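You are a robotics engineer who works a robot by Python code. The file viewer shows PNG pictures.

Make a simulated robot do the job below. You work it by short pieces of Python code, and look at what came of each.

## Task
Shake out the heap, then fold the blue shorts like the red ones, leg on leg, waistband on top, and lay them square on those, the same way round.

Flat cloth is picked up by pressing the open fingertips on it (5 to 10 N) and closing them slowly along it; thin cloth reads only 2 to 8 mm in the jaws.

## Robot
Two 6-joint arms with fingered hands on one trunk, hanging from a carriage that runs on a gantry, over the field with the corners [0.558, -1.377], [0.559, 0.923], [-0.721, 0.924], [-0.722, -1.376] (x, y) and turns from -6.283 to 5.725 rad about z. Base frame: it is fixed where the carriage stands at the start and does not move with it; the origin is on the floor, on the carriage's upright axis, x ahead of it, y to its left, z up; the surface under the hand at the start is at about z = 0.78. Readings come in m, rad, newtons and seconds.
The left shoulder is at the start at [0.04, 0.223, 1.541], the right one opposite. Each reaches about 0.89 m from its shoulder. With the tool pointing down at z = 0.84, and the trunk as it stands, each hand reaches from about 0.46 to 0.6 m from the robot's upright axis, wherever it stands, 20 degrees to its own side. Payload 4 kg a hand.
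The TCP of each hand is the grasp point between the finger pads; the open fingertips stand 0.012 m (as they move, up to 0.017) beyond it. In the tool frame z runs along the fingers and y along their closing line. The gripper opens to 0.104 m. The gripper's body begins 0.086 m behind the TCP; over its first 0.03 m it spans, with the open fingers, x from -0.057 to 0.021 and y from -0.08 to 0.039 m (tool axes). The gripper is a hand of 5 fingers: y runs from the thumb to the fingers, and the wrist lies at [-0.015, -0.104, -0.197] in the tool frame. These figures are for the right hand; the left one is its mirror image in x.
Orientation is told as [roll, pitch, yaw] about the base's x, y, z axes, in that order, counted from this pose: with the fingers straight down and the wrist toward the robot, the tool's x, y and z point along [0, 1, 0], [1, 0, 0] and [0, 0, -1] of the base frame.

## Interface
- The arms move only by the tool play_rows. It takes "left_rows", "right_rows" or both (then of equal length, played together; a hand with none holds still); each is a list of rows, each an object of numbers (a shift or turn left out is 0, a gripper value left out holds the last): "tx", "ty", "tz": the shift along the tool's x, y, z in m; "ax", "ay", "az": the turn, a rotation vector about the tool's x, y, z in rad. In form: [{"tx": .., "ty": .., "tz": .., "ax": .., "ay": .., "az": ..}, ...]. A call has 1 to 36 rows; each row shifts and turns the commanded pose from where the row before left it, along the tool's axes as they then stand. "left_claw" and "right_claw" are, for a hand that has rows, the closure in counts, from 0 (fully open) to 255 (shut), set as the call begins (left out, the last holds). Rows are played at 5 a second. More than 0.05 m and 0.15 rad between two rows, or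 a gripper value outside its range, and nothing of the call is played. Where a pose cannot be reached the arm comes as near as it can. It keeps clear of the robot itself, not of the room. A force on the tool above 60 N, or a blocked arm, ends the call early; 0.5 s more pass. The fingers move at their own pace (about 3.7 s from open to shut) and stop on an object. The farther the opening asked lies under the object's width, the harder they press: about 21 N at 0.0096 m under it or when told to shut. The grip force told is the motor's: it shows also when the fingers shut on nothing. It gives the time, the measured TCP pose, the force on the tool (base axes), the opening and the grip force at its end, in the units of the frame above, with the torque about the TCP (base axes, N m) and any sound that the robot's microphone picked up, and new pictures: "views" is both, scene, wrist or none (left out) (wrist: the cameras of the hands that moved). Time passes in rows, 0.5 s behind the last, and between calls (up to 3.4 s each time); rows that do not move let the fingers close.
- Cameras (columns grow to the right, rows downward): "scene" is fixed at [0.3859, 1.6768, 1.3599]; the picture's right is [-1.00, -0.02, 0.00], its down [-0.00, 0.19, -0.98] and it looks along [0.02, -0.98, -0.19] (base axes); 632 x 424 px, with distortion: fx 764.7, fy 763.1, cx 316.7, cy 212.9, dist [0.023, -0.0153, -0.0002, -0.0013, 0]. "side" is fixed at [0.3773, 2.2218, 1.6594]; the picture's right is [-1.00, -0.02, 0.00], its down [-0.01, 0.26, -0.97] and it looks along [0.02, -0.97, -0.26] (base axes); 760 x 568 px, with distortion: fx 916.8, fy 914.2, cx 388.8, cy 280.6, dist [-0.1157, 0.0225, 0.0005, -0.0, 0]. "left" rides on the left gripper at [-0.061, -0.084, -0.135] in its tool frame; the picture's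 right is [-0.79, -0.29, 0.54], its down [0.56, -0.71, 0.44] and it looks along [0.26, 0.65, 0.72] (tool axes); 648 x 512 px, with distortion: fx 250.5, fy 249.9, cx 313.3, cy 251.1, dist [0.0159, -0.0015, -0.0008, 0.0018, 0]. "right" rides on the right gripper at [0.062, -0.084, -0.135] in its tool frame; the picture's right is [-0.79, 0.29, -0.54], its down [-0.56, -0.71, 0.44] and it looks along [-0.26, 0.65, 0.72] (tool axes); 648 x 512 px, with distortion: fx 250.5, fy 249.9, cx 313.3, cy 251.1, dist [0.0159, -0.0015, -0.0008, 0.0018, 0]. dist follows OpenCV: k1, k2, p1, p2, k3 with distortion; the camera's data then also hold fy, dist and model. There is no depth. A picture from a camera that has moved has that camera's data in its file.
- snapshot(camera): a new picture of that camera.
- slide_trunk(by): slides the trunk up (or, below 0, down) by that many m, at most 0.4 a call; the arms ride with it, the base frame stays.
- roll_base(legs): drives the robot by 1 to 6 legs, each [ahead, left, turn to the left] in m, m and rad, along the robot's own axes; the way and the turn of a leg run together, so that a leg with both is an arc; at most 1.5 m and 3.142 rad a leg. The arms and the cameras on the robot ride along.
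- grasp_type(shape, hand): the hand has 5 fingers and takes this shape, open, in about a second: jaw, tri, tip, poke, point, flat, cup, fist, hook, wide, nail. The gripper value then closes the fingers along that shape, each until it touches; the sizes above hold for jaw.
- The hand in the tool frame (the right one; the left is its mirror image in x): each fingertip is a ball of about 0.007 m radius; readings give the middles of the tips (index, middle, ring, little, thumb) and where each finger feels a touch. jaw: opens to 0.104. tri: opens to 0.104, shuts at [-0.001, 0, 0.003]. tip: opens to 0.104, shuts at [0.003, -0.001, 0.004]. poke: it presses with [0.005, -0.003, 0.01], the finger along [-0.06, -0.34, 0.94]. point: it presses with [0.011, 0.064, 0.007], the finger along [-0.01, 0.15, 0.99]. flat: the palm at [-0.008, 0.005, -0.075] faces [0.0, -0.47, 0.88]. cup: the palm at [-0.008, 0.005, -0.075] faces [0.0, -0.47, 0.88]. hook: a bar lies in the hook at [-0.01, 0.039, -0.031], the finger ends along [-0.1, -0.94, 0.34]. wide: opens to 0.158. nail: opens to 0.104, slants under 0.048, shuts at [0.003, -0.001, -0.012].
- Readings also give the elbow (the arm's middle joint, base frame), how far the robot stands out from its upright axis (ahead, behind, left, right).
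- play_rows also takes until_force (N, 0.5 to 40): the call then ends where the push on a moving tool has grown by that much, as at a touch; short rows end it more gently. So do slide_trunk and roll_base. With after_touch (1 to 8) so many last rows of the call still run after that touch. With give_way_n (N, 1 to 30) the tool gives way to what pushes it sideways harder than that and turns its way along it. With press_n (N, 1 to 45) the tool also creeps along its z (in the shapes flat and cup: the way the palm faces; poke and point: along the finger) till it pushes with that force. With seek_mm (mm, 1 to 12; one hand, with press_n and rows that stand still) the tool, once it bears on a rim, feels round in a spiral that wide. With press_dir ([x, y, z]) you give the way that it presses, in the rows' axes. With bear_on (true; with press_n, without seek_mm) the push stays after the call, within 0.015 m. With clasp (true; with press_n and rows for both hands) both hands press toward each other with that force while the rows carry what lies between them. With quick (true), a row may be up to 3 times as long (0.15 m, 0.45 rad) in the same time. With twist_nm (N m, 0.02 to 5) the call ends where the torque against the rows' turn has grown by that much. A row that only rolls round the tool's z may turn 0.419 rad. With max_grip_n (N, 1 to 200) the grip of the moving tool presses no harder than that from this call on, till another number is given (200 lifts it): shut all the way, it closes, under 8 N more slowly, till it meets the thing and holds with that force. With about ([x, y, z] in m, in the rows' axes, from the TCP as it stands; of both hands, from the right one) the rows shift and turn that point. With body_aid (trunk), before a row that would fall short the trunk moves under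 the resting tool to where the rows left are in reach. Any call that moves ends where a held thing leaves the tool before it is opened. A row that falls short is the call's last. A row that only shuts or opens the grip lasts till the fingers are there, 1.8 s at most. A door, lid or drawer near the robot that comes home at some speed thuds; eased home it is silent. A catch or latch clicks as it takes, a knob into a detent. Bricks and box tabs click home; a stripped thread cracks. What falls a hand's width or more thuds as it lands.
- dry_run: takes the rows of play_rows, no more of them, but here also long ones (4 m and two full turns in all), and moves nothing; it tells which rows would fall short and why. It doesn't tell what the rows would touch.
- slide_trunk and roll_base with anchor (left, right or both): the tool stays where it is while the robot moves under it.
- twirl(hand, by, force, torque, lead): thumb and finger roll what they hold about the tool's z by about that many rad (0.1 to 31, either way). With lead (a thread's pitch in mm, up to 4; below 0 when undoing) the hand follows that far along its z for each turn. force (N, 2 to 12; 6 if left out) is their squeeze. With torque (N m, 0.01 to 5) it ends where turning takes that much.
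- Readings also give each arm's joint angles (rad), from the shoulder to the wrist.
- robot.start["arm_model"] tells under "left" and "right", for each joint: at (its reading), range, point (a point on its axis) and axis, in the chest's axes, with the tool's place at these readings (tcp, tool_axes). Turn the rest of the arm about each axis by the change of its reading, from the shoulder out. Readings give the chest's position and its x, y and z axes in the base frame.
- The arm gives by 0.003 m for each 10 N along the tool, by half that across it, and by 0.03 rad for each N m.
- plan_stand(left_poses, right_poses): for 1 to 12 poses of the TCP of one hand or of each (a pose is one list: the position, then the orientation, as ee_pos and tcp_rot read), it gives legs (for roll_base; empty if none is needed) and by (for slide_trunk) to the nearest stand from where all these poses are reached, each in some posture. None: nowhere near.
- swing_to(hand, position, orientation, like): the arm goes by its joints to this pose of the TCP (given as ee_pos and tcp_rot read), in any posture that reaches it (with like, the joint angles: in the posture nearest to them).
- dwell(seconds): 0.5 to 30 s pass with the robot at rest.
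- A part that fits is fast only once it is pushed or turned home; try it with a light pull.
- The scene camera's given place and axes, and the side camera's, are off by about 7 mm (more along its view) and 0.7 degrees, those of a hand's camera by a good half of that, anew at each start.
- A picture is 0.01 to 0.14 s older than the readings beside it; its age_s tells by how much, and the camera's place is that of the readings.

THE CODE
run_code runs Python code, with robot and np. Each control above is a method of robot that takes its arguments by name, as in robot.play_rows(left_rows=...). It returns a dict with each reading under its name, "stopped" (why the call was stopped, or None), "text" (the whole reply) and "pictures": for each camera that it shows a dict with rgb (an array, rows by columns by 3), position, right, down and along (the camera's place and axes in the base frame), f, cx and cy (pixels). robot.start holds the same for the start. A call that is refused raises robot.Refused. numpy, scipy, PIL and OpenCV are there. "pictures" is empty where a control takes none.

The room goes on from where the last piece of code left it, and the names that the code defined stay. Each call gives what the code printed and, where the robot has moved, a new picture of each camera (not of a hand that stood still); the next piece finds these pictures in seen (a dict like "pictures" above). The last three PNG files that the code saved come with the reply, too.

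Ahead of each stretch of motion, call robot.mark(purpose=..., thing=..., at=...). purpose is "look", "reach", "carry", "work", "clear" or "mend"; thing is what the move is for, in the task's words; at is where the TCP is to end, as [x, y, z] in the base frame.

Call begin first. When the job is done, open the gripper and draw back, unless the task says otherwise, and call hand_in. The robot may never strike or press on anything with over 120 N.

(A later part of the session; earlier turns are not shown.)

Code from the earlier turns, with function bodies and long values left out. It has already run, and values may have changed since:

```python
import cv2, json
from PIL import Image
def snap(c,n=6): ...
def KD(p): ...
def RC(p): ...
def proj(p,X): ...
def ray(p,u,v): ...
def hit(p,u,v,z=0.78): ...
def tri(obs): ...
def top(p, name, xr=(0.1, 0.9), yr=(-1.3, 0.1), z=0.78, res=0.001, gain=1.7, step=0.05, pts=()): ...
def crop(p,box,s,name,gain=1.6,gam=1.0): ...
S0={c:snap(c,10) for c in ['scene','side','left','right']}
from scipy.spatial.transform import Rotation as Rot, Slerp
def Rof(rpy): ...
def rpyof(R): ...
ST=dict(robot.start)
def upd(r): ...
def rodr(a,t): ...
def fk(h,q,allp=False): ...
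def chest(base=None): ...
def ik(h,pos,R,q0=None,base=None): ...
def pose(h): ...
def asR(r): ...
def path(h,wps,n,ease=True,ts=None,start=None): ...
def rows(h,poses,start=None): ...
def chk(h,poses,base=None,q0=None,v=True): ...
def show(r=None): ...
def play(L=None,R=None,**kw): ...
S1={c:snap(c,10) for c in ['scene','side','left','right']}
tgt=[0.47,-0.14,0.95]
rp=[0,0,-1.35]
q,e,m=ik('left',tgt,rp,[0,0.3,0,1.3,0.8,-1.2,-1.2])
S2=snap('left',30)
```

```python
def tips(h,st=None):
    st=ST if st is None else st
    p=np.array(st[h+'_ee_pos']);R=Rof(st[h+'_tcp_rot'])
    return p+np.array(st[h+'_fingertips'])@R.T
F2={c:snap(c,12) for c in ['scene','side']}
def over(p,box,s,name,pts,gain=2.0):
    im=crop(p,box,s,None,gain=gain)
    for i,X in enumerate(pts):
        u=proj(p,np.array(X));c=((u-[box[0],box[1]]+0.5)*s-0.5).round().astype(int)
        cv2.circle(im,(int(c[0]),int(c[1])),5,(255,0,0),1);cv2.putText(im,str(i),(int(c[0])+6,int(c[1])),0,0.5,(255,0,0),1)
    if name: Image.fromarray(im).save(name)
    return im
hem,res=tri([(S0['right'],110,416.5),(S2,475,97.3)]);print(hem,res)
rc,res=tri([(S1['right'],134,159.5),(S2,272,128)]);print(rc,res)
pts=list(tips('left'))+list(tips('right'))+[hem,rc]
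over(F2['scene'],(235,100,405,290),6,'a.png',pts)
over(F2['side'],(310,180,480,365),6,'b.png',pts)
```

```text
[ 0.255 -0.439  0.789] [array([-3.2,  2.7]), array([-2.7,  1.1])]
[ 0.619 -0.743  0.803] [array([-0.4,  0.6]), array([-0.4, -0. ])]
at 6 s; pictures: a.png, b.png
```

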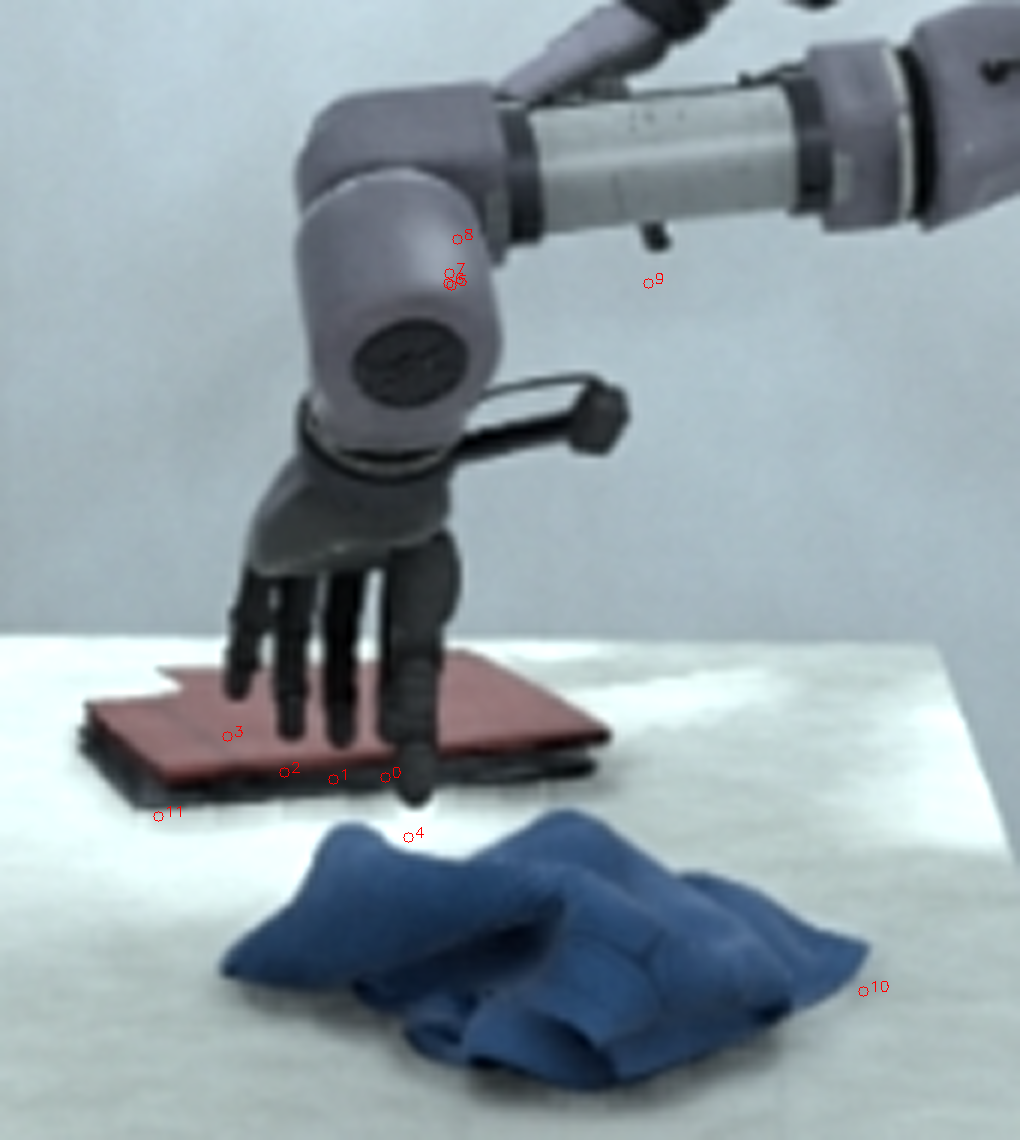

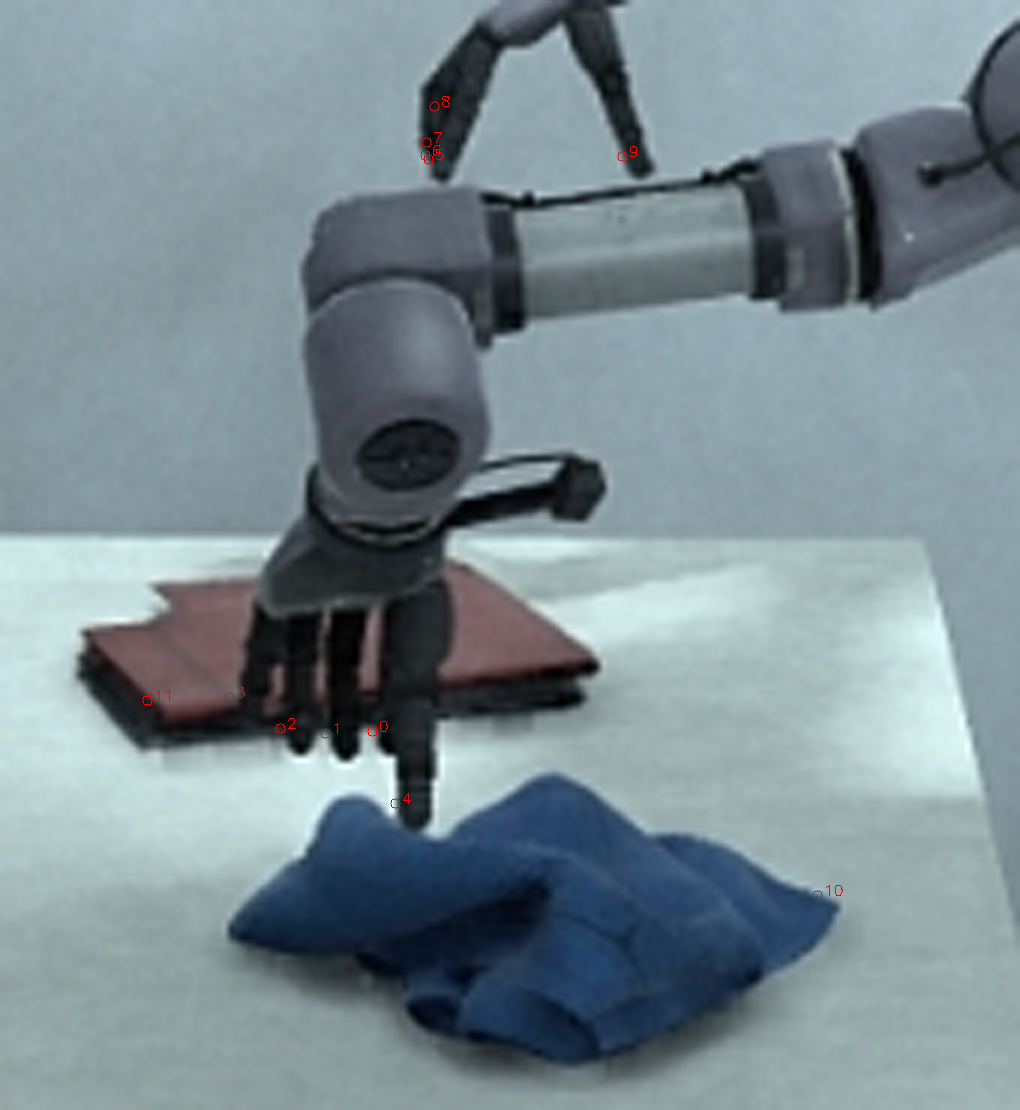

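```python
OFF={'scene':(1.3,-7.7),'side':(3.2,1.9)}
_snap=snap
def snap(c,n=8):
    p=_snap(c,n)
    if c in OFF: p['cx']+=OFF[c][0];p['cy']+=OFF[c][1]
    return p
F2={c:snap(c,12) for c in ['scene','side']}
def cp(u,v,box,s): return box[0]+(u+0.5)/s-0.5, box[1]+(v+0.5)/s-0.5
bl=(295,85);bs=(340,295);bc=(265,225)
for nm,l,s,c in [('edge tip',(855,995),(675,545),(700,500)),('edge left',(605,915),(560,490),(578,440)),('T',(900,785),(745,415),(775,345)),('low edge',(935,1025),(697,600),(725,550)),('ridge under',(590,690),(615,320),(640,255)),('left corner',(62,775),(88,405),(72,365)),('right corner',(1112,440),(970,450),(1018,415)),('crotch peak',(420,175),(622,145),(648,100))]:
    print(nm,tri([(S2,*cp(*l,bl,6)),(F2['side'],*cp(*s,bs,10)),(F2['scene'],*cp(*c,bc,10))]))
```

```text
edge tip (array([ 0.384, -0.221,  0.803]), [array([ 1.6, -0.8]), array([-0.7,  0.8]), array([ 0. , -0.8])])
edge left (array([ 0.417, -0.256,  0.808]), [array([ 3.5, -1.3]), array([-0.9,  0.4]), array([-0.6, -0.6])])
T (array([ 0.364, -0.237,  0.838]), [array([ 1.2, -0.7]), array([-0.6,  0.2]), array([ 0.2, -0.1])])
low edge (array([ 0.376, -0.215,  0.79 ]), [array([-0.7,  0.2]), array([-0.1,  0.3]), array([ 0.5, -0.3])])
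ridge under (array([ 0.401, -0.275,  0.853]), [array([ 2.8, -1.3]), array([-0.6,  0.4]), array([-0.6, -0.5])])
left corner (array([ 0.56 , -0.399,  0.787]), [array([0.1, 0. ]), array([-0.2, -0.1]), array([0.2, 0.1])])
right corner (array([ 0.297, -0.322,  0.798]), [array([-0.3,  0. ]), array([-0.3,  0.7]), array([ 0.4, -0.7])])
crotch peak (array([ 0.397, -0.47 ,  0.848]), [array([-2. ,  1.3]), array([0.6, 0.1]), array([ 0.6, -0.1])])
at 6 s; pictures: none, as the robot has not moved
```

```python
g=[0.378,-0.258,0.817];rp=[0,0,-1.9]
L=path('left',[([0.388,-0.245,0.895],[0,0,-1.85]),(g,rp)],12)
chk('left',L)
robot.mark(purpose="reach",thing="waistband of the blue shorts",at=g)
r=play(L=L)
S3=snap('left',8);crop(S3,(100,100,648,512),2,'a.png',gain=2.4)
crop(snap('side'),(330,260,470,370),7,'b.png',gain=2.4)
```

```text
left maxerr 0.0000 minmargin 0.38 maxdq 0.12 qend [ 0.2   0.14  0.    0.89  0.73 -1.43 -2.19]
left [0.379, -0.2594, 0.8173] [0.003, -0.004, -1.896] F [0.1, -0.3, 1.2] gap 0.1037 grip 0.1
right [0.4105, -1.0185, 1.0664] [0.0, 0.0, 0.009] F [-0.1, 0.1, 0.0] gap 0.1037 grip 0.3
t 9.2 base [0.0566, -0.5209, 0.012] chest [0.0523, -0.5173, 1.5408] stopped None
at 9 s; pictures: scene, left, side, a.png, b.png
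```

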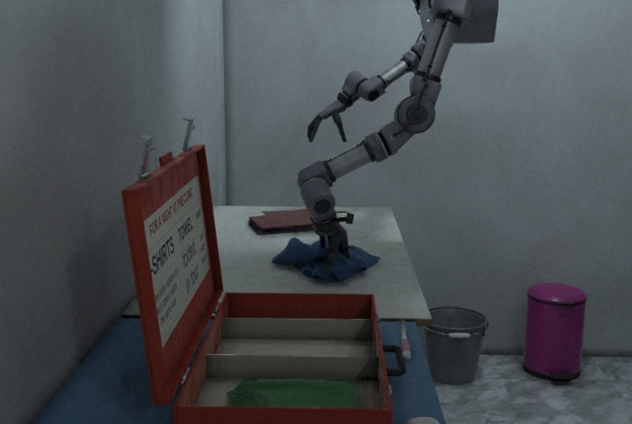

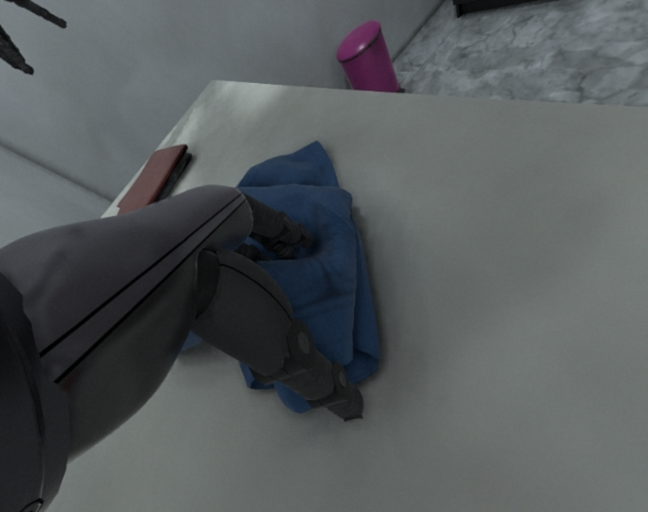

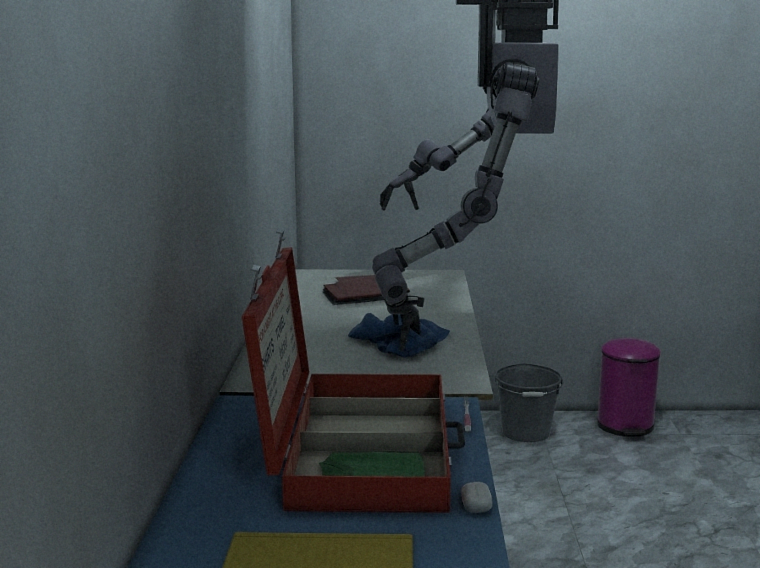

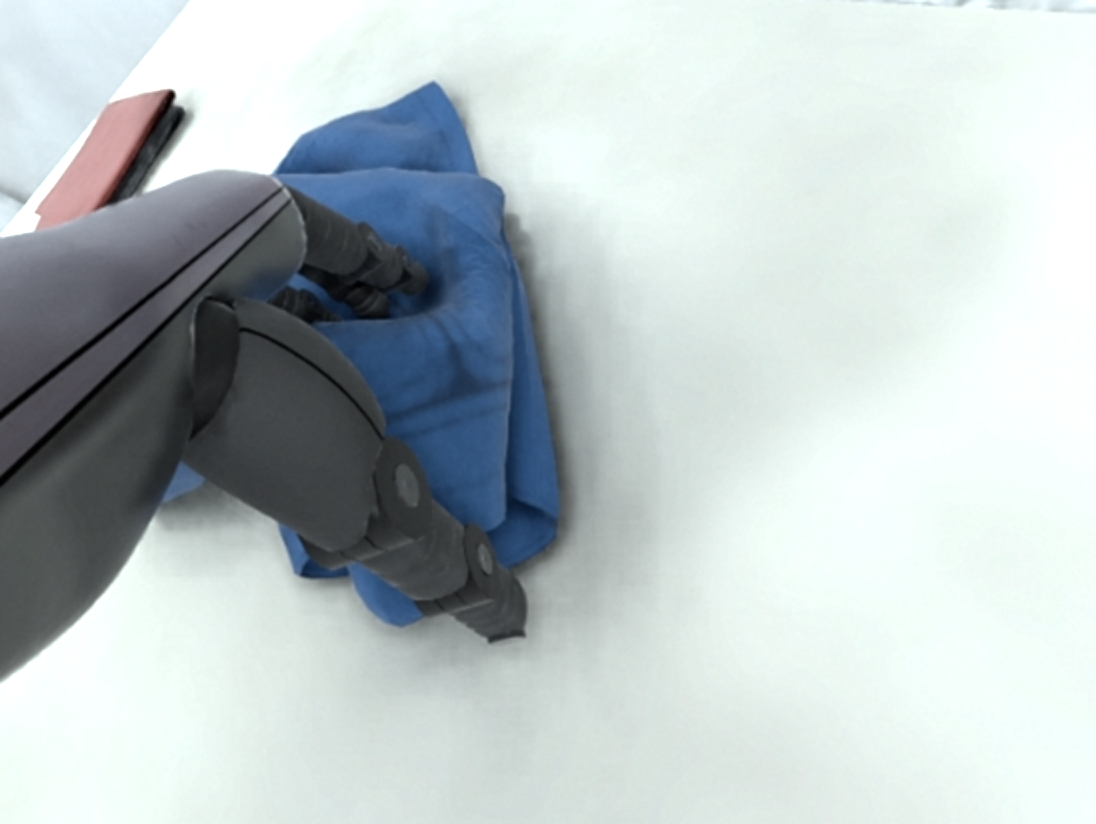

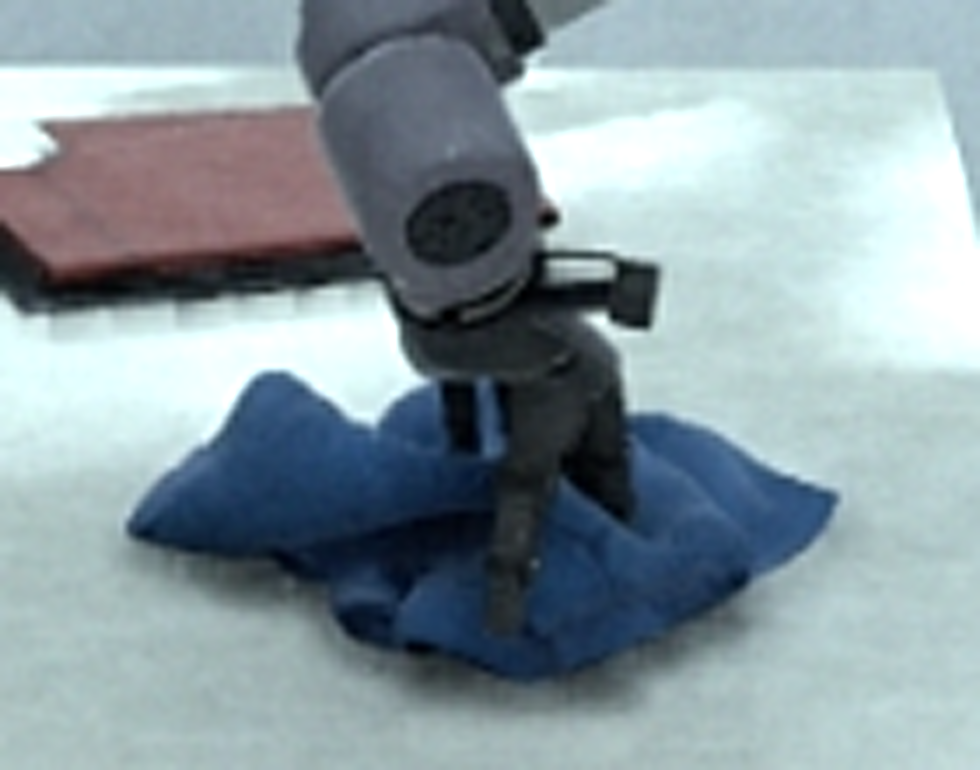

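```python
robot.mark(purpose="reach",thing="waistband of the blue shorts",at=[0.379,-0.259,0.813])
r=upd(robot.play_rows(left_rows=[{'tz':0.001}]*4+[{}]*13,left_claw=255));show()
print(r['text'])
S3=snap('left',8);crop(S3,(100,100,648,512),2,'a.png',gain=2.4)
crop(snap('side'),(330,260,470,370),7,'b.png',gain=2.4)
```

```text
left [0.379, -0.2597, 0.814] [0.003, -0.003, -1.897] F [-0.1, -0.8, 1.5] gap 0.0 grip 20.8
right [0.4105, -1.0187, 1.0664] [0.0, 0.0, 0.009] F [0.0, -0.1, -0.1] gap 0.1037 grip 0.1
t 16.8 base [0.0566, -0.5209, 0.012] chest [0.0523, -0.5174, 1.5408] stopped None
time_s: 16.8
left_ee_pos: [0.379, -0.2597, 0.814]
left_tcp_rot: [0.003, -0.003, -1.897]
left_wrist_force: [-0.1, -0.8, 1.5]
left_mean force: [-0.2, -0.85, 1.52]
left_ft_torque: [-0.01, -0.01, -0.02]
left_finger_gap: 0.0
left_grip_force: 20.8
left_shape: jaw
left_fingertips: [[-0.0068, 0.0042, 0.0043], [0.0094, 0.0053, 0.0031], [0.0261, 0.0006, 0.0001], [0.0425, 0.0014, -0.0121], [0.0009, -0.0123, 0.0041]]
left_joint angles: [0.215, 0.134, 0.0, 0.857, 0.74, -1.415, -2.203]
left_elbow: [0.192, -0.247, 1.214]
right_ee_pos: [0.4105, -1.0187, 1.0664]
right_tcp_rot: [0.0, 0.0, 0.009]
right_wrist_force: [0.0, -0.1, -0.1]
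right_mean force: [-0.05, -0.08, -0.04]
right_ft_torque: [0.01, 0.0, 0.01]
right_finger_gap: 0.1037
right_grip_force: 0.1
right_shape: jaw
right_fingertips: [[0.011, 0.0572, 0.0027], [-0.0094, 0.0591, 0.0037], [-0.0309, 0.059, -0.0001], [-0.0551, 0.0546, -0.018], [0.0, -0.059, 0.0024]]
right_joint angles: [-0.73, 1.159, 0.0, 1.897, 0.431, -0.443, 0.759]
right_elbow: [0.028, -1.056, 1.418]
left joints allow a turn about the tool's z of: [0.698, -1.745]
trunk travel left (down, up): [-0.714, 0.086]
robot x, y, heading: [0.0566, -0.5209, 0.012]
stands out: [0.45, 0.1, 0.4, 0.61]
chest position: [0.0523, -0.5174, 1.5408]
chest axes: [[1.0, 0.0086, 0.0], [-0.0086, 1.0, -0.0001], [0.0, 0.0001, 1.0]]
at 17 s; pictures: scene, left, side, a.png, b.png
```

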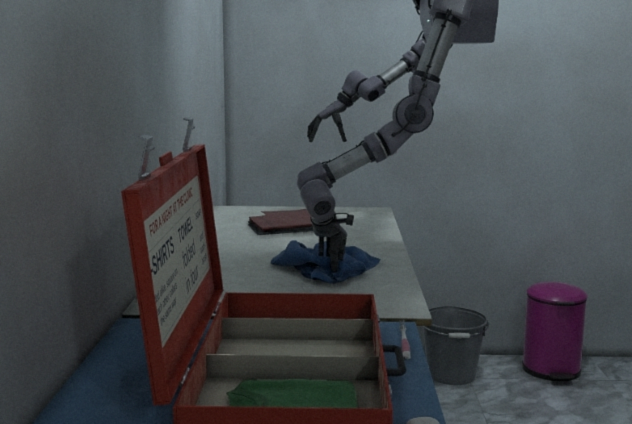

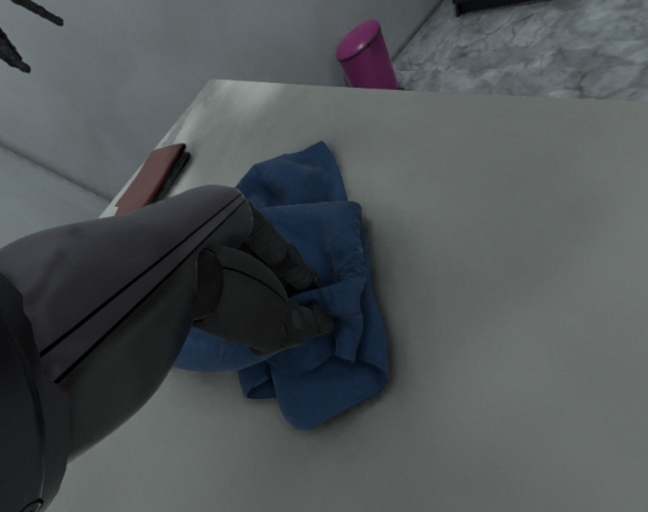

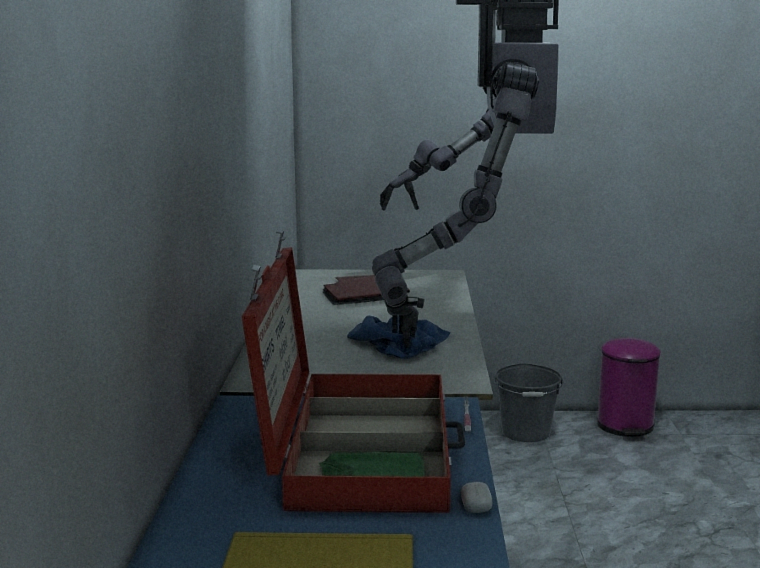

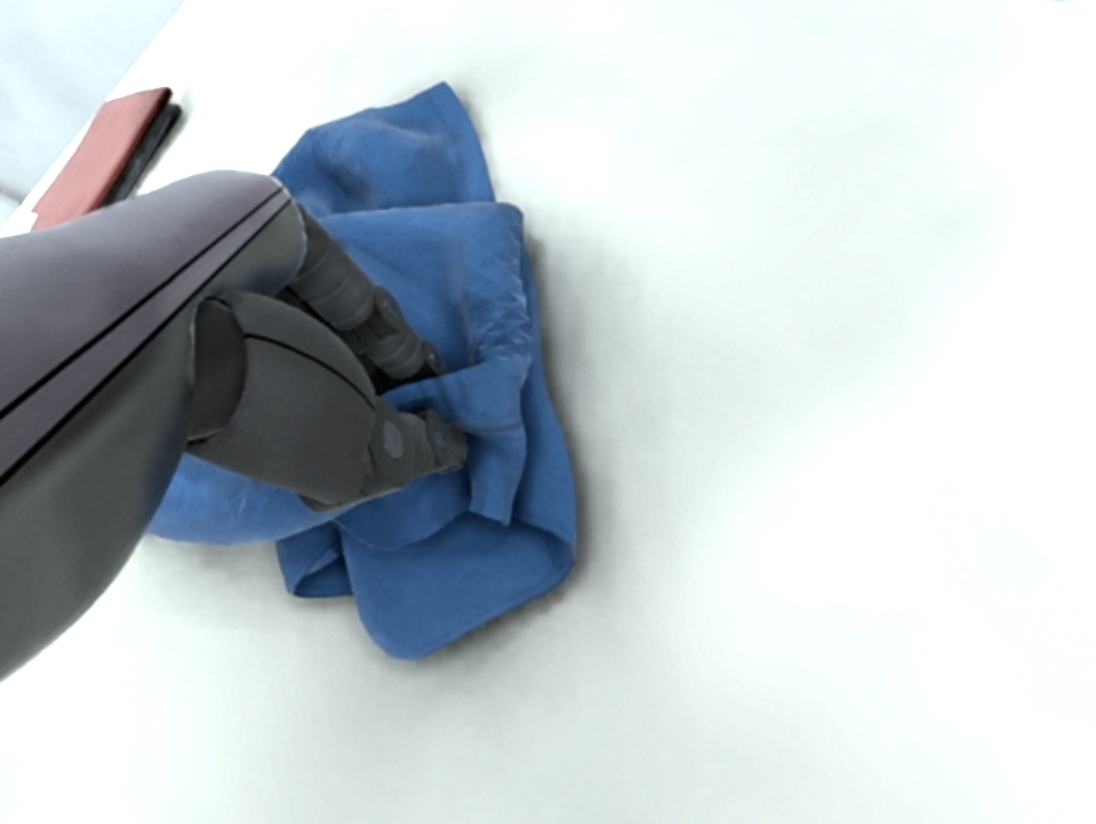

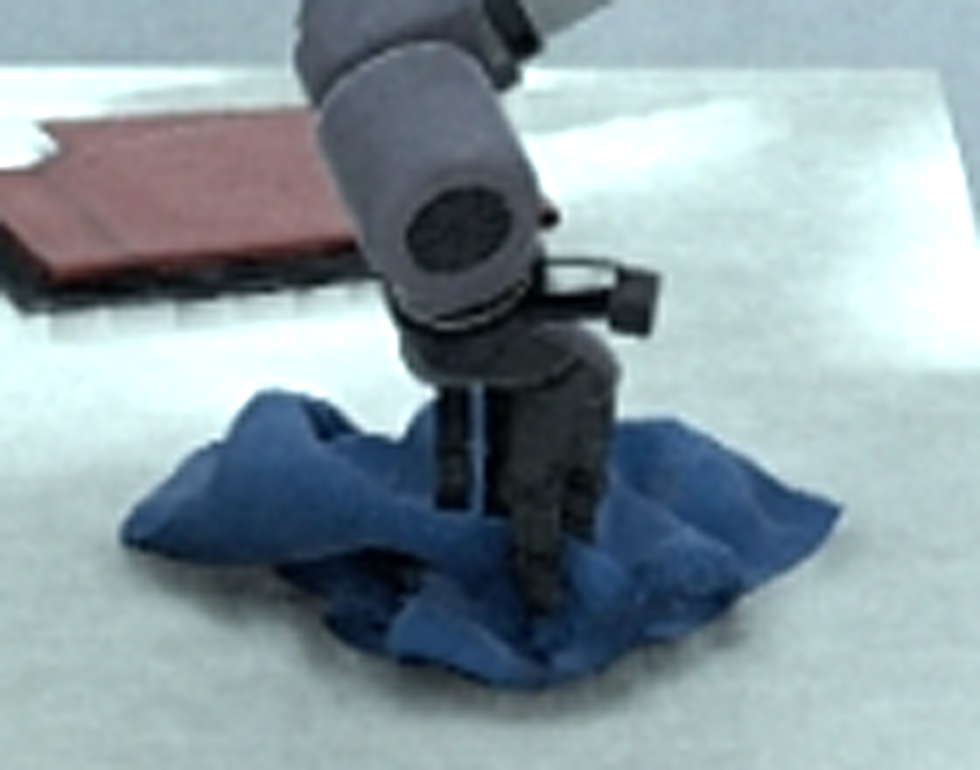

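```python
for end,rp in [([0.58,-0.33,1.34],[0,-0.7,-0.7]),([0.55,-0.33,1.34],[0,-0.8,-0.9]),([0.55,-0.30,1.34],[0,-0.9,-0.8]),([0.58,-0.33,1.34],[0,-0.6,-0.5])]:
    L=path('left',[([0.40,-0.27,0.93],[0,-0.1,-1.65]),([0.50,-0.30,1.15],[0,-0.5,-1.15]),(end,rp)],26)
    chk('left',L)
```

```text
left maxerr 0.0000 minmargin 0.23 maxdq 0.10 qend [ 0.18  0.36  0.    2.29  0.93 -1.1  -0.27]
left maxerr 0.0000 minmargin 0.25 maxdq 0.10 qend [ 0.09  0.64  0.    2.27  1.39 -0.84 -0.46]
left maxerr 0.0000 minmargin 0.24 maxdq 0.10 qend [-0.05  0.81  0.    2.27  1.48 -0.52 -0.51]
left maxerr 0.0000 minmargin 0.17 maxdq 0.13 qend [ 0.22  0.09  0.    2.35  0.54 -1.36 -0.21]
at 17 s; pictures: none, as the robot has not moved
```

```python
end=[0.57,-0.33,1.34];rp=[0,-0.7,-0.7]
L=path('left',[([0.395,-0.27,0.93],[0,-0.1,-1.65]),([0.49,-0.30,1.15],[0,-0.5,-1.15]),(end,rp)],26)
chk('left',L)
robot.mark(purpose="work",thing="shake out the blue shorts",at=end)
r=play(L=L)
crop(snap('side'),(260,100,520,380),4,'b.png',gain=2.4)
crop(snap('right'),(0,0,648,512),1.5,'a.png',gain=2.4)
```

```text
left maxerr 0.0000 minmargin 0.19 maxdq 0.10 qend [ 0.15  0.38  0.    2.32  0.93 -1.09 -0.25]
left [0.569, -0.3302, 1.3391] [0.005, -0.696, -0.7] F [0.0, 0.1, -2.8] gap 0.0 grip 21.2
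right [0.4103, -1.0186, 1.0663] [0.0, 0.0, 0.009] F [0.0, -0.1, 0.0] gap 0.1037 grip 0.0
t 22.4 base [0.0565, -0.5209, 0.012] chest [0.0521, -0.5173, 1.5408] stopped None
at 23 s; pictures: scene, left, side, b.png, a.png
```

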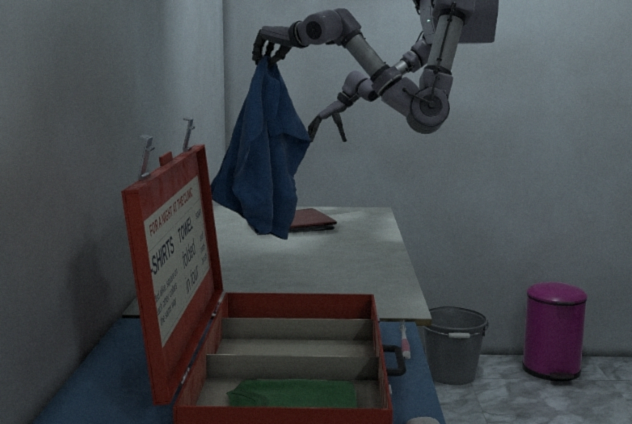

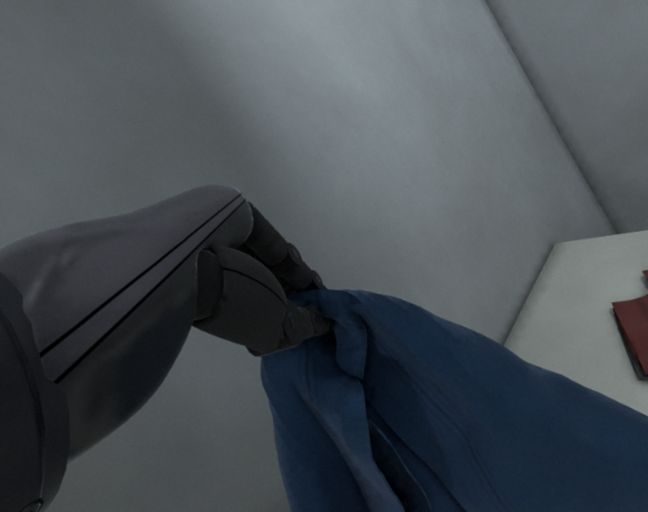

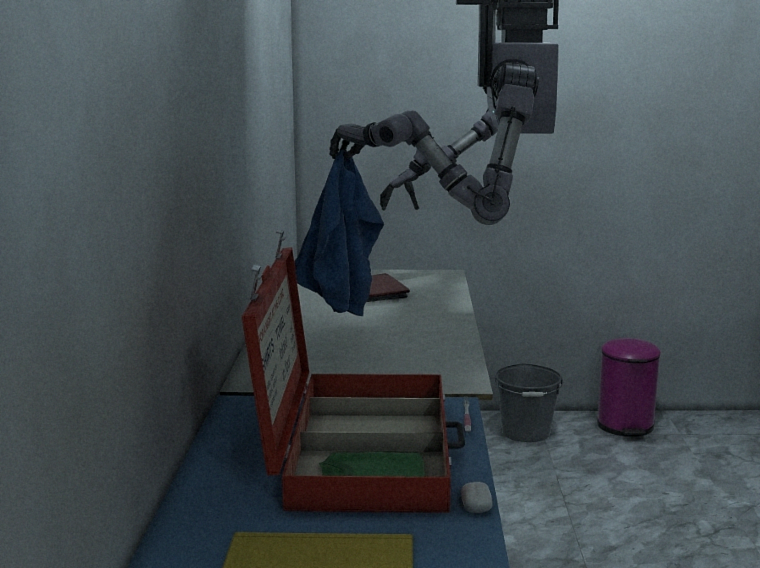

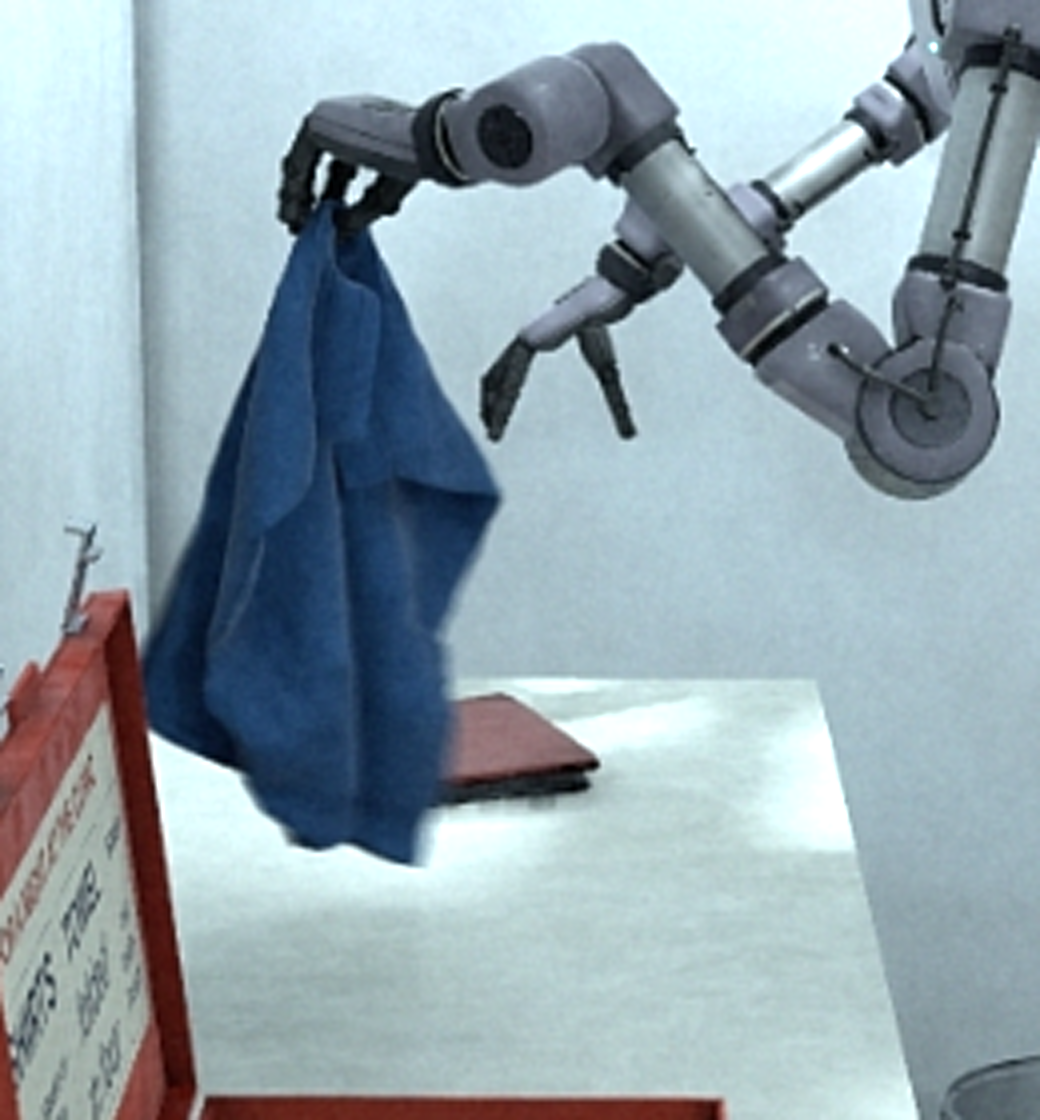

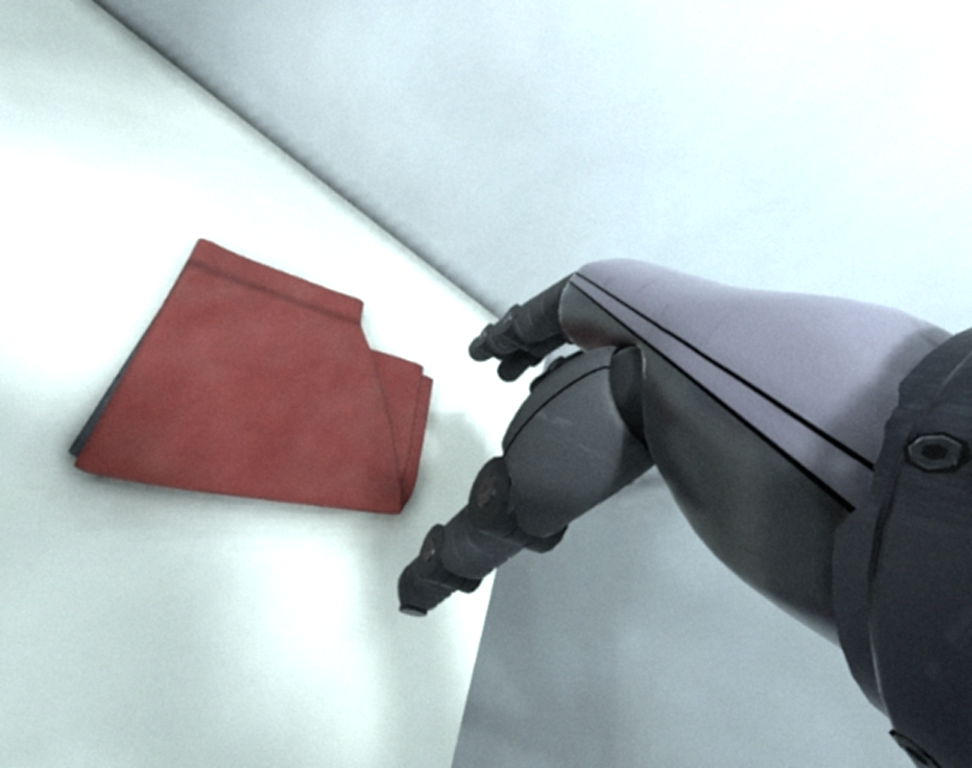

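```python
F4={c:snap(c,25) for c in ['scene','side','left']}
a=crop(F4['side'],(290,140,395,320),6,None,gain=4)
b=crop(F4['scene'],(205,52,320,232),6,None,gain=4)
Image.fromarray(np.hstack([a,b])).save('a.png')
crop(F4['left'],(240,270,648,512),3,'b.png',gain=4)
```

```text
at 26 s; pictures: a.png, b.png
```

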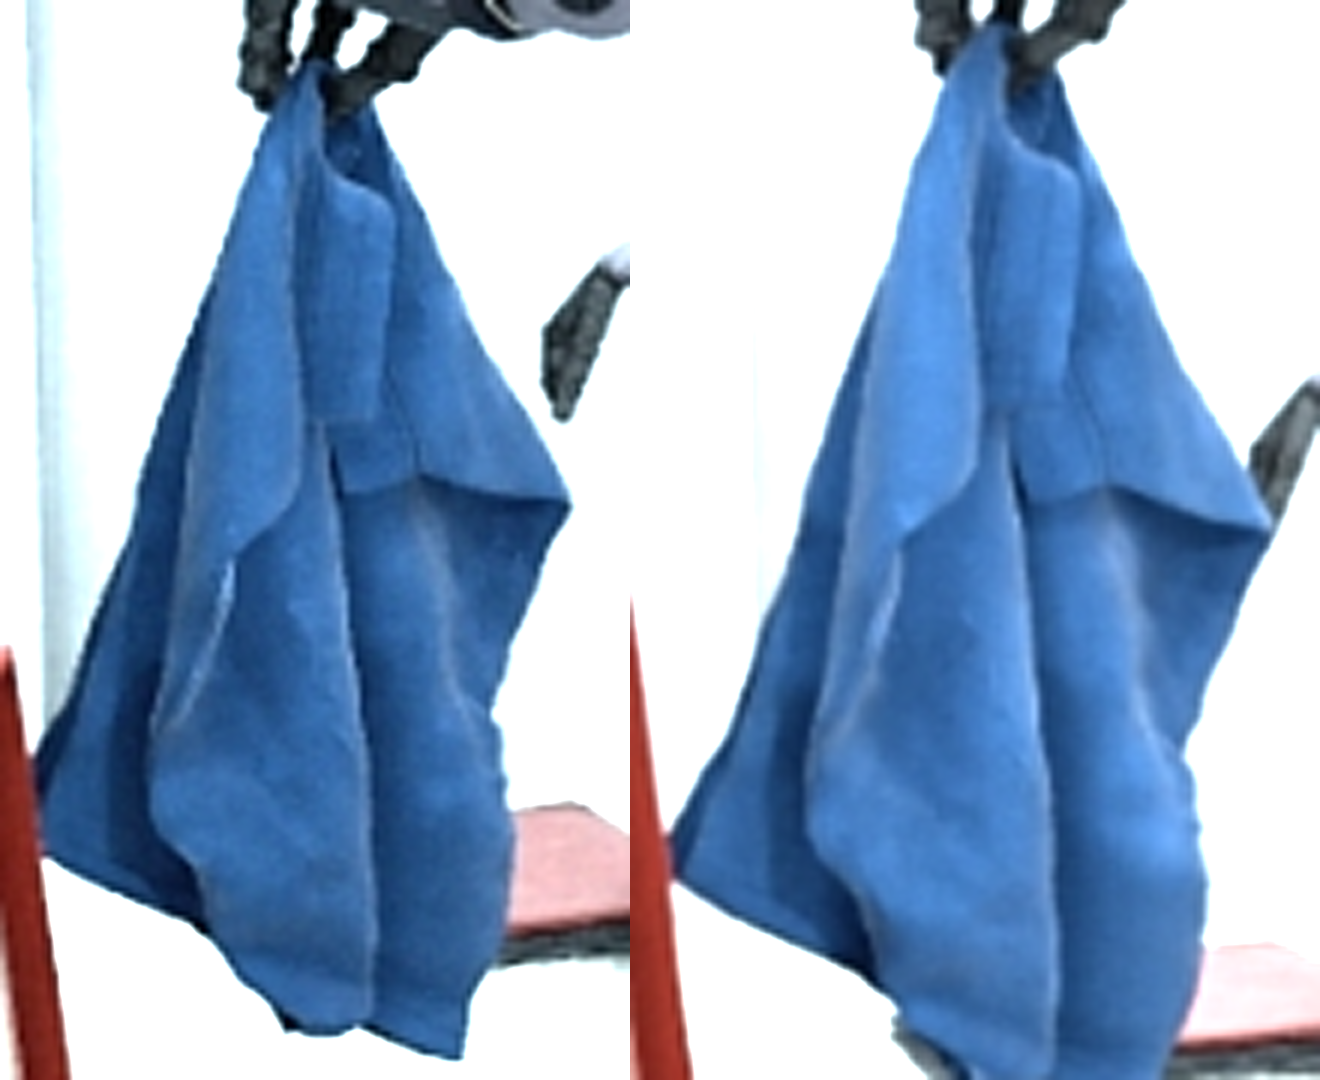

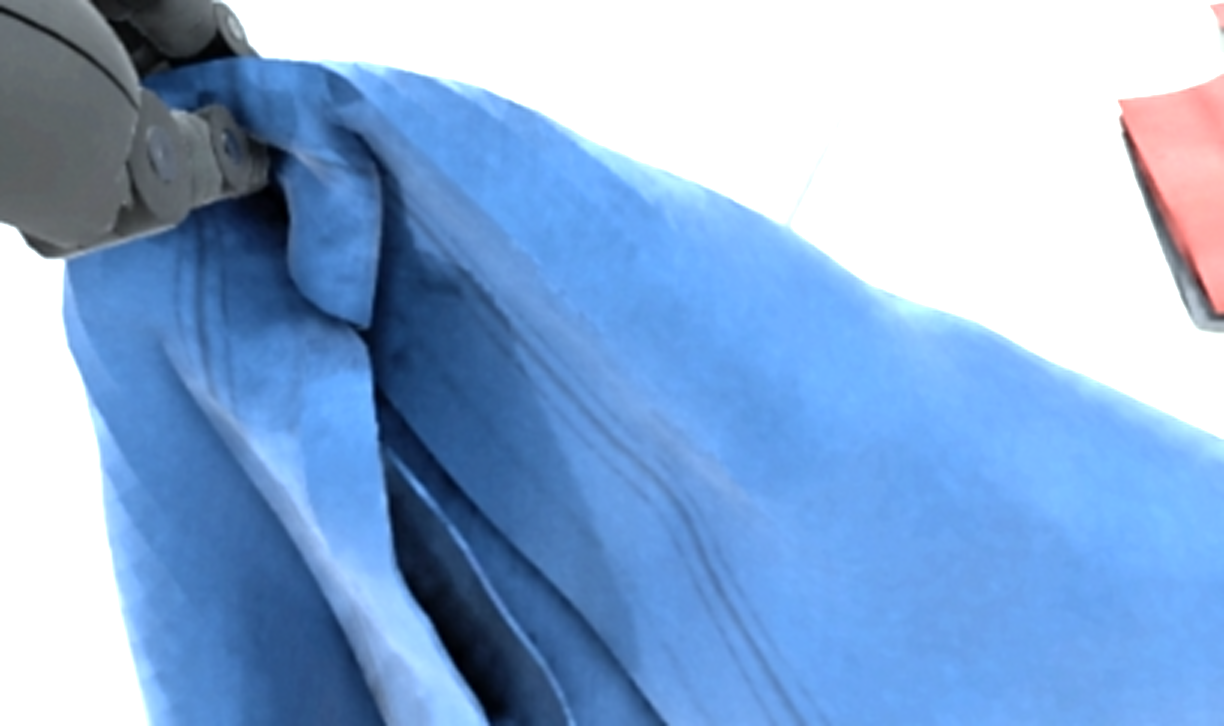

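```python
def HS(h,yaw,tilt=0.0,roll=0.0):
    z=np.array([np.cos(yaw)*np.cos(tilt),np.sin(yaw)*np.cos(tilt),-np.sin(tilt)])
    y=np.array([np.sin(yaw),-np.cos(yaw),0.])*(1 if h=='right' else -1)
    R=np.array([np.cross(y,z),y,z]).T
    return R@Rot.from_euler('z',roll).as_matrix()
for z in [1.05,1.18]:
 for yaw in [0.5,0.9,1.3]:
  for tilt in [0.0,0.4]:
    print('z',z,'yaw',yaw,'tilt',tilt)
    for x in [0.7,0.6,0.5,0.4]:
        s=''
        for y in [0.1,0,-0.1,-0.2,-0.3]:
            q,e,mg=ik('right',[x,y,z],HS('right',yaw,tilt),q0=[0,0.3,0,1.6,0.4,-0.4,0.8],base=[0,0,0])
            s+=' %5s'%('%.2f'%mg if e<0.002 else '.')
            if y==-0.1: qq=q
        print('  x',x,s,qq)
```

```text
z 1.05 yaw 0.5 tilt 0.0
  x 0.7      .     .     .     .     . [ 0.626 -0.264  0.     0.277  0.449  0.743  1.01 ]
  x 0.6      .     .  0.08  0.26  0.44 [ 0.151 -0.318  0.     0.978  0.377  0.526  0.921]
  x 0.5      .     .  0.02  0.22  0.45 [-0.158 -0.384  0.     1.271  0.158  0.506  1.052]
  x 0.4      .     .     .  0.20  0.45 [-0.529 -0.3    0.     1.936  1.644 -0.02  -0.346]
z 1.05 yaw 0.5 tilt 0.4
  x 0.7      .  0.03     .     .  0.00 [ 0.373 -0.201  0.     0.774 -1.771 -0.315  3.002]
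  x 0.6      .     .     .     .     . [ 0.059 -0.24   0.     1.127 -1.842 -0.277  3.002]
  x 0.5      .     .     .     .     . [-0.238 -0.287  0.     1.424 -1.909 -0.215  3.002]
  x 0.4      .     .  0.12     .     . [-0.55  -0.285  0.     1.922  2.236  0.135 -1.14 ]
z 1.05 yaw 0.9 tilt 0.0
  x 0.7      .     .     .     .     . [ 0.645  0.035  0.     0.284  2.697 -0.669 -1.196]
  x 0.6      .  0.22  0.36  0.33  0.26 [ 0.174  0.03   0.     1.041  2.501 -0.443 -0.947]
  x 0.5   0.06  0.22  0.41  0.22  0.07 [-0.139  0.032  0.     1.405  2.45  -0.398 -0.887]
  x 0.4   0.00  0.19  0.27     .     . [-0.399  0.049  0.     1.582  2.589 -0.46  -1.02 ]
z 1.05 yaw 0.9 tilt 0.4
  x 0.7      .     .  0.24  0.44  0.65 [ 0.435 -0.158  0.     0.93   0.611 -0.164  0.534]
  x 0.6      .     .  0.19  0.43  0.67 [ 0.085 -0.214  0.     1.388  0.427 -0.281  0.645]
  x 0.5      .     .  0.14  0.43  0.73 [-0.209 -0.261  0.     1.708  0.519 -0.342  0.497]
  x 0.4      .     .  0.11  0.45  0.63 [-0.492 -0.287  0.     1.942  0.753 -0.359  0.242]
z 1.05 yaw 1.3 tilt 0.0
  x 0.7      .     .     .     .     . [ 0.699  0.094  0.     0.369  2.093 -0.803 -0.659]
  x 0.6      .  0.35  0.51  0.46     . [ 0.376  0.112  0.     0.799  2.08  -0.818 -0.55 ]
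  x 0.5   0.12  0.31  0.53  0.63  0.48 [-0.001  0.129  0.     1.315  2.001 -0.726 -0.389]
  x 0.4   0.06  0.29  0.56  0.46  0.26 [-0.282  0.162  0.     1.57   2.082 -0.704 -0.445]
z 1.05 yaw 1.3 tilt 0.4
  x 0.7      .  0.30  0.44     .     . [ 0.706  0.039  0.     0.541  1.508 -0.616 -0.366]
  x 0.6   0.01  0.19  0.40  0.63  0.82 [ 0.218  0.003  0.     1.312  1.103 -0.663  0.108]
  x 0.5      .  0.12  0.40  0.68  0.93 [-0.088 -0.004  0.     1.665  1.044 -0.685  0.174]
  x 0.4      .  0.07  0.40  0.66  0.76 [-0.371  0.003  0.     1.908  1.095 -0.664  0.119]
z 1.18 yaw 0.5 tilt 0.0
  x 0.7      .     .  0.18  0.44  0.48 [ 0.286 -0.221  0.     1.361  1.75   0.208 -0.4  ]
  x 0.6      .     .  0.17  0.47  0.46 [-0.03  -0.235  0.     1.714  2.1    0.156 -0.772]
  x 0.5      .     .  0.11     .  0.51 [-0.333 -0.287  0.     1.964  2.192  0.059 -0.894]
  x 0.4      .     .     .  0.15  0.31 [-0.651 -0.401  0.     2.17   2.001 -0.113 -0.752]
z 1.18 yaw 0.5 tilt 0.4
  x 0.7      .     .  0.06  0.23  0.44 [ 0.332 -0.337  0.     1.153 -1.189 -0.402  2.254]
  x 0.6      .     .     .  0.15  0.45 [ 0.027 -0.401  0.     1.46  -1.251 -0.297  2.213]
  x 0.5      .     .     .  0.04  0.48 [-0.314 -0.401  0.     1.699 -1.762 -0.125  2.731]
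  x 0.4      .     .     .     .  0.37 [-0.564 -0.401  0.     2.208  0.364 -0.359  0.653]
z 1.18 yaw 0.9 tilt 0.0
  x 0.7   0.09  0.09  0.28  0.51  0.74 [ 0.332 -0.122  0.     1.32   1.106 -0.239  0.359]
  x 0.6      .     .  0.21  0.50  0.82 [ 0.023 -0.187  0.     1.698  0.903 -0.314  0.499]
  x 0.5      .     .  0.17  0.53     . [-0.268 -0.23   0.     1.987  0.985 -0.372  0.386]
  x 0.4      .     .  0.18  0.32     . [-0.566 -0.223  0.     2.199  1.262 -0.387  0.131]
z 1.18 yaw 0.9 tilt 0.4
  x 0.7      .     .  0.17  0.40  0.64 [ 0.362 -0.233  0.     1.379  0.108 -0.518  0.98 ]
  x 0.6      .     .  0.08  0.40  0.72 [ 0.068 -0.319  0.     1.776  0.125 -0.641  0.858]
  x 0.5      .     .     .  0.40  0.49 [-0.215 -0.401  0.     2.084  0.243 -0.709  0.665]
  x 0.4      .     .     .  0.19  0.36 [-0.52  -0.401  0.     2.32   0.484 -0.709  0.467]
z 1.18 yaw 1.3 tilt 0.0
  x 0.7   0.14  0.29  0.48  0.66     . [ 0.526  0.075  0.     1.038  1.642 -0.692 -0.008]
  x 0.6   0.00  0.21  0.47  0.73  0.75 [ 0.168  0.071  0.     1.558  1.443 -0.671  0.252]
  x 0.5      .  0.14  0.49  0.71  0.46 [-0.129  0.087  0.     1.887  1.408 -0.65   0.31 ]
  x 0.4      .  0.09  0.39  0.51     . [-0.42   0.135  0.     2.121  1.508 -0.595  0.224]
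z 1.18 yaw 1.3 tilt 0.4
  x 0.7      .  0.16  0.38  0.60  0.79 [ 0.497 -0.024  0.     1.288  0.835 -0.8    0.432]
  x 0.6      .  0.07  0.36  0.66  0.93 [ 0.187 -0.045  0.     1.728  0.738 -0.899  0.546]
  x 0.5      .     .  0.34  0.49  0.63 [-0.098 -0.066  0.     2.054  0.715 -0.944  0.56 ]
  x 0.4      .     .  0.21  0.25  0.03 [-0.397 -0.083  0.     2.307  0.751 -0.929  0.497]
at 26 s; pictures: none, as the robot has not moved
```

```python
for b in [(-0.06,-0.36,0),(-0.08,-0.38,0),(-0.08,-0.40,0),(-0.10,-0.36,0)]:
    q=ST['left_joint angles']
    for s in np.linspace(0,1,5):
        bb=[0.052+(b[0]-0.052)*s,-0.517+(b[1]+0.517)*s,0]
        q,e,m=ik('left',ST['left_ee_pos'],ST['left_tcp_rot'],q,base=bb)
    print(b,q,'%.3f %.2f'%(e,m))
    for p,yaw in [([0.42,-0.53,1.17],1.1),([0.53,-0.33,1.19],1.1),([0.53,-0.33,1.19],1.4)]:
        q,e,m=ik('right',p,HS('right',yaw,0.2),[0,0.1,0,1.6,1.0,-0.7,0.4],base=b);print('    ',p,yaw,q,'%.3f %.2f'%(e,m))
```

```text
(-0.06, -0.36, 0) [ 0.463 -0.348  0.     1.893  0.439 -1.255 -0.61 ] 0.000 0.05
     [0.42, -0.53, 1.17] 1.1 [-0.272  0.142  0.     2.055  0.953 -0.524  0.646] 0.000 0.46
     [0.53, -0.33, 1.19] 1.1 [ 0.099 -0.401  0.     1.654  0.644 -0.601  0.418] 0.022 0.00
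     [0.53, -0.33, 1.19] 1.4 [ 0.196 -0.295  0.     1.618  0.827 -0.852  0.358] 0.000 0.11
(-0.08, -0.38, 0) [ 0.509 -0.256  0.     1.831  0.513 -1.221 -0.582] 0.000 0.15
     [0.42, -0.53, 1.17] 1.1 [-0.208  0.054  0.     2.011  0.895 -0.572  0.624] 0.000 0.46
     [0.53, -0.33, 1.19] 1.1 [ 0.175 -0.401  0.     1.541  0.671 -0.554  0.393] 0.027 0.00
     [0.53, -0.33, 1.19] 1.4 [ 0.261 -0.322  0.     1.517  0.812 -0.812  0.339] 0.000 0.08
(-0.08, -0.4, 0) [ 0.508 -0.19   0.     1.845  0.569 -1.223 -0.559] 0.000 0.21
     [0.42, -0.53, 1.17] 1.1 [-0.205 -0.024  0.     2.013  0.851 -0.601  0.593] 0.000 0.38
     [0.53, -0.33, 1.19] 1.1 [ 0.198 -0.401  0.     1.485  0.744 -0.532  0.324] 0.039 0.00
     [0.53, -0.33, 1.19] 1.4 [ 0.267 -0.367  0.     1.491  0.779 -0.793  0.322] 0.000 0.03
(-0.1, -0.36, 0) [ 0.559 -0.294  0.     1.731  0.482 -1.173 -0.603] 0.000 0.11
     [0.42, -0.53, 1.17] 1.1 [-0.152  0.126  0.     1.952  0.943 -0.551  0.647] 0.000 0.53
     [0.53, -0.33, 1.19] 1.1 [ 0.207 -0.401  0.     1.523  0.57  -0.541  0.488] 0.009 0.00
     [0.53, -0.33, 1.19] 1.4 [ 0.32  -0.257  0.     1.456  0.876 -0.8    0.343] 0.000 0.14
at 26 s; pictures: none, as the robot has not moved
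```

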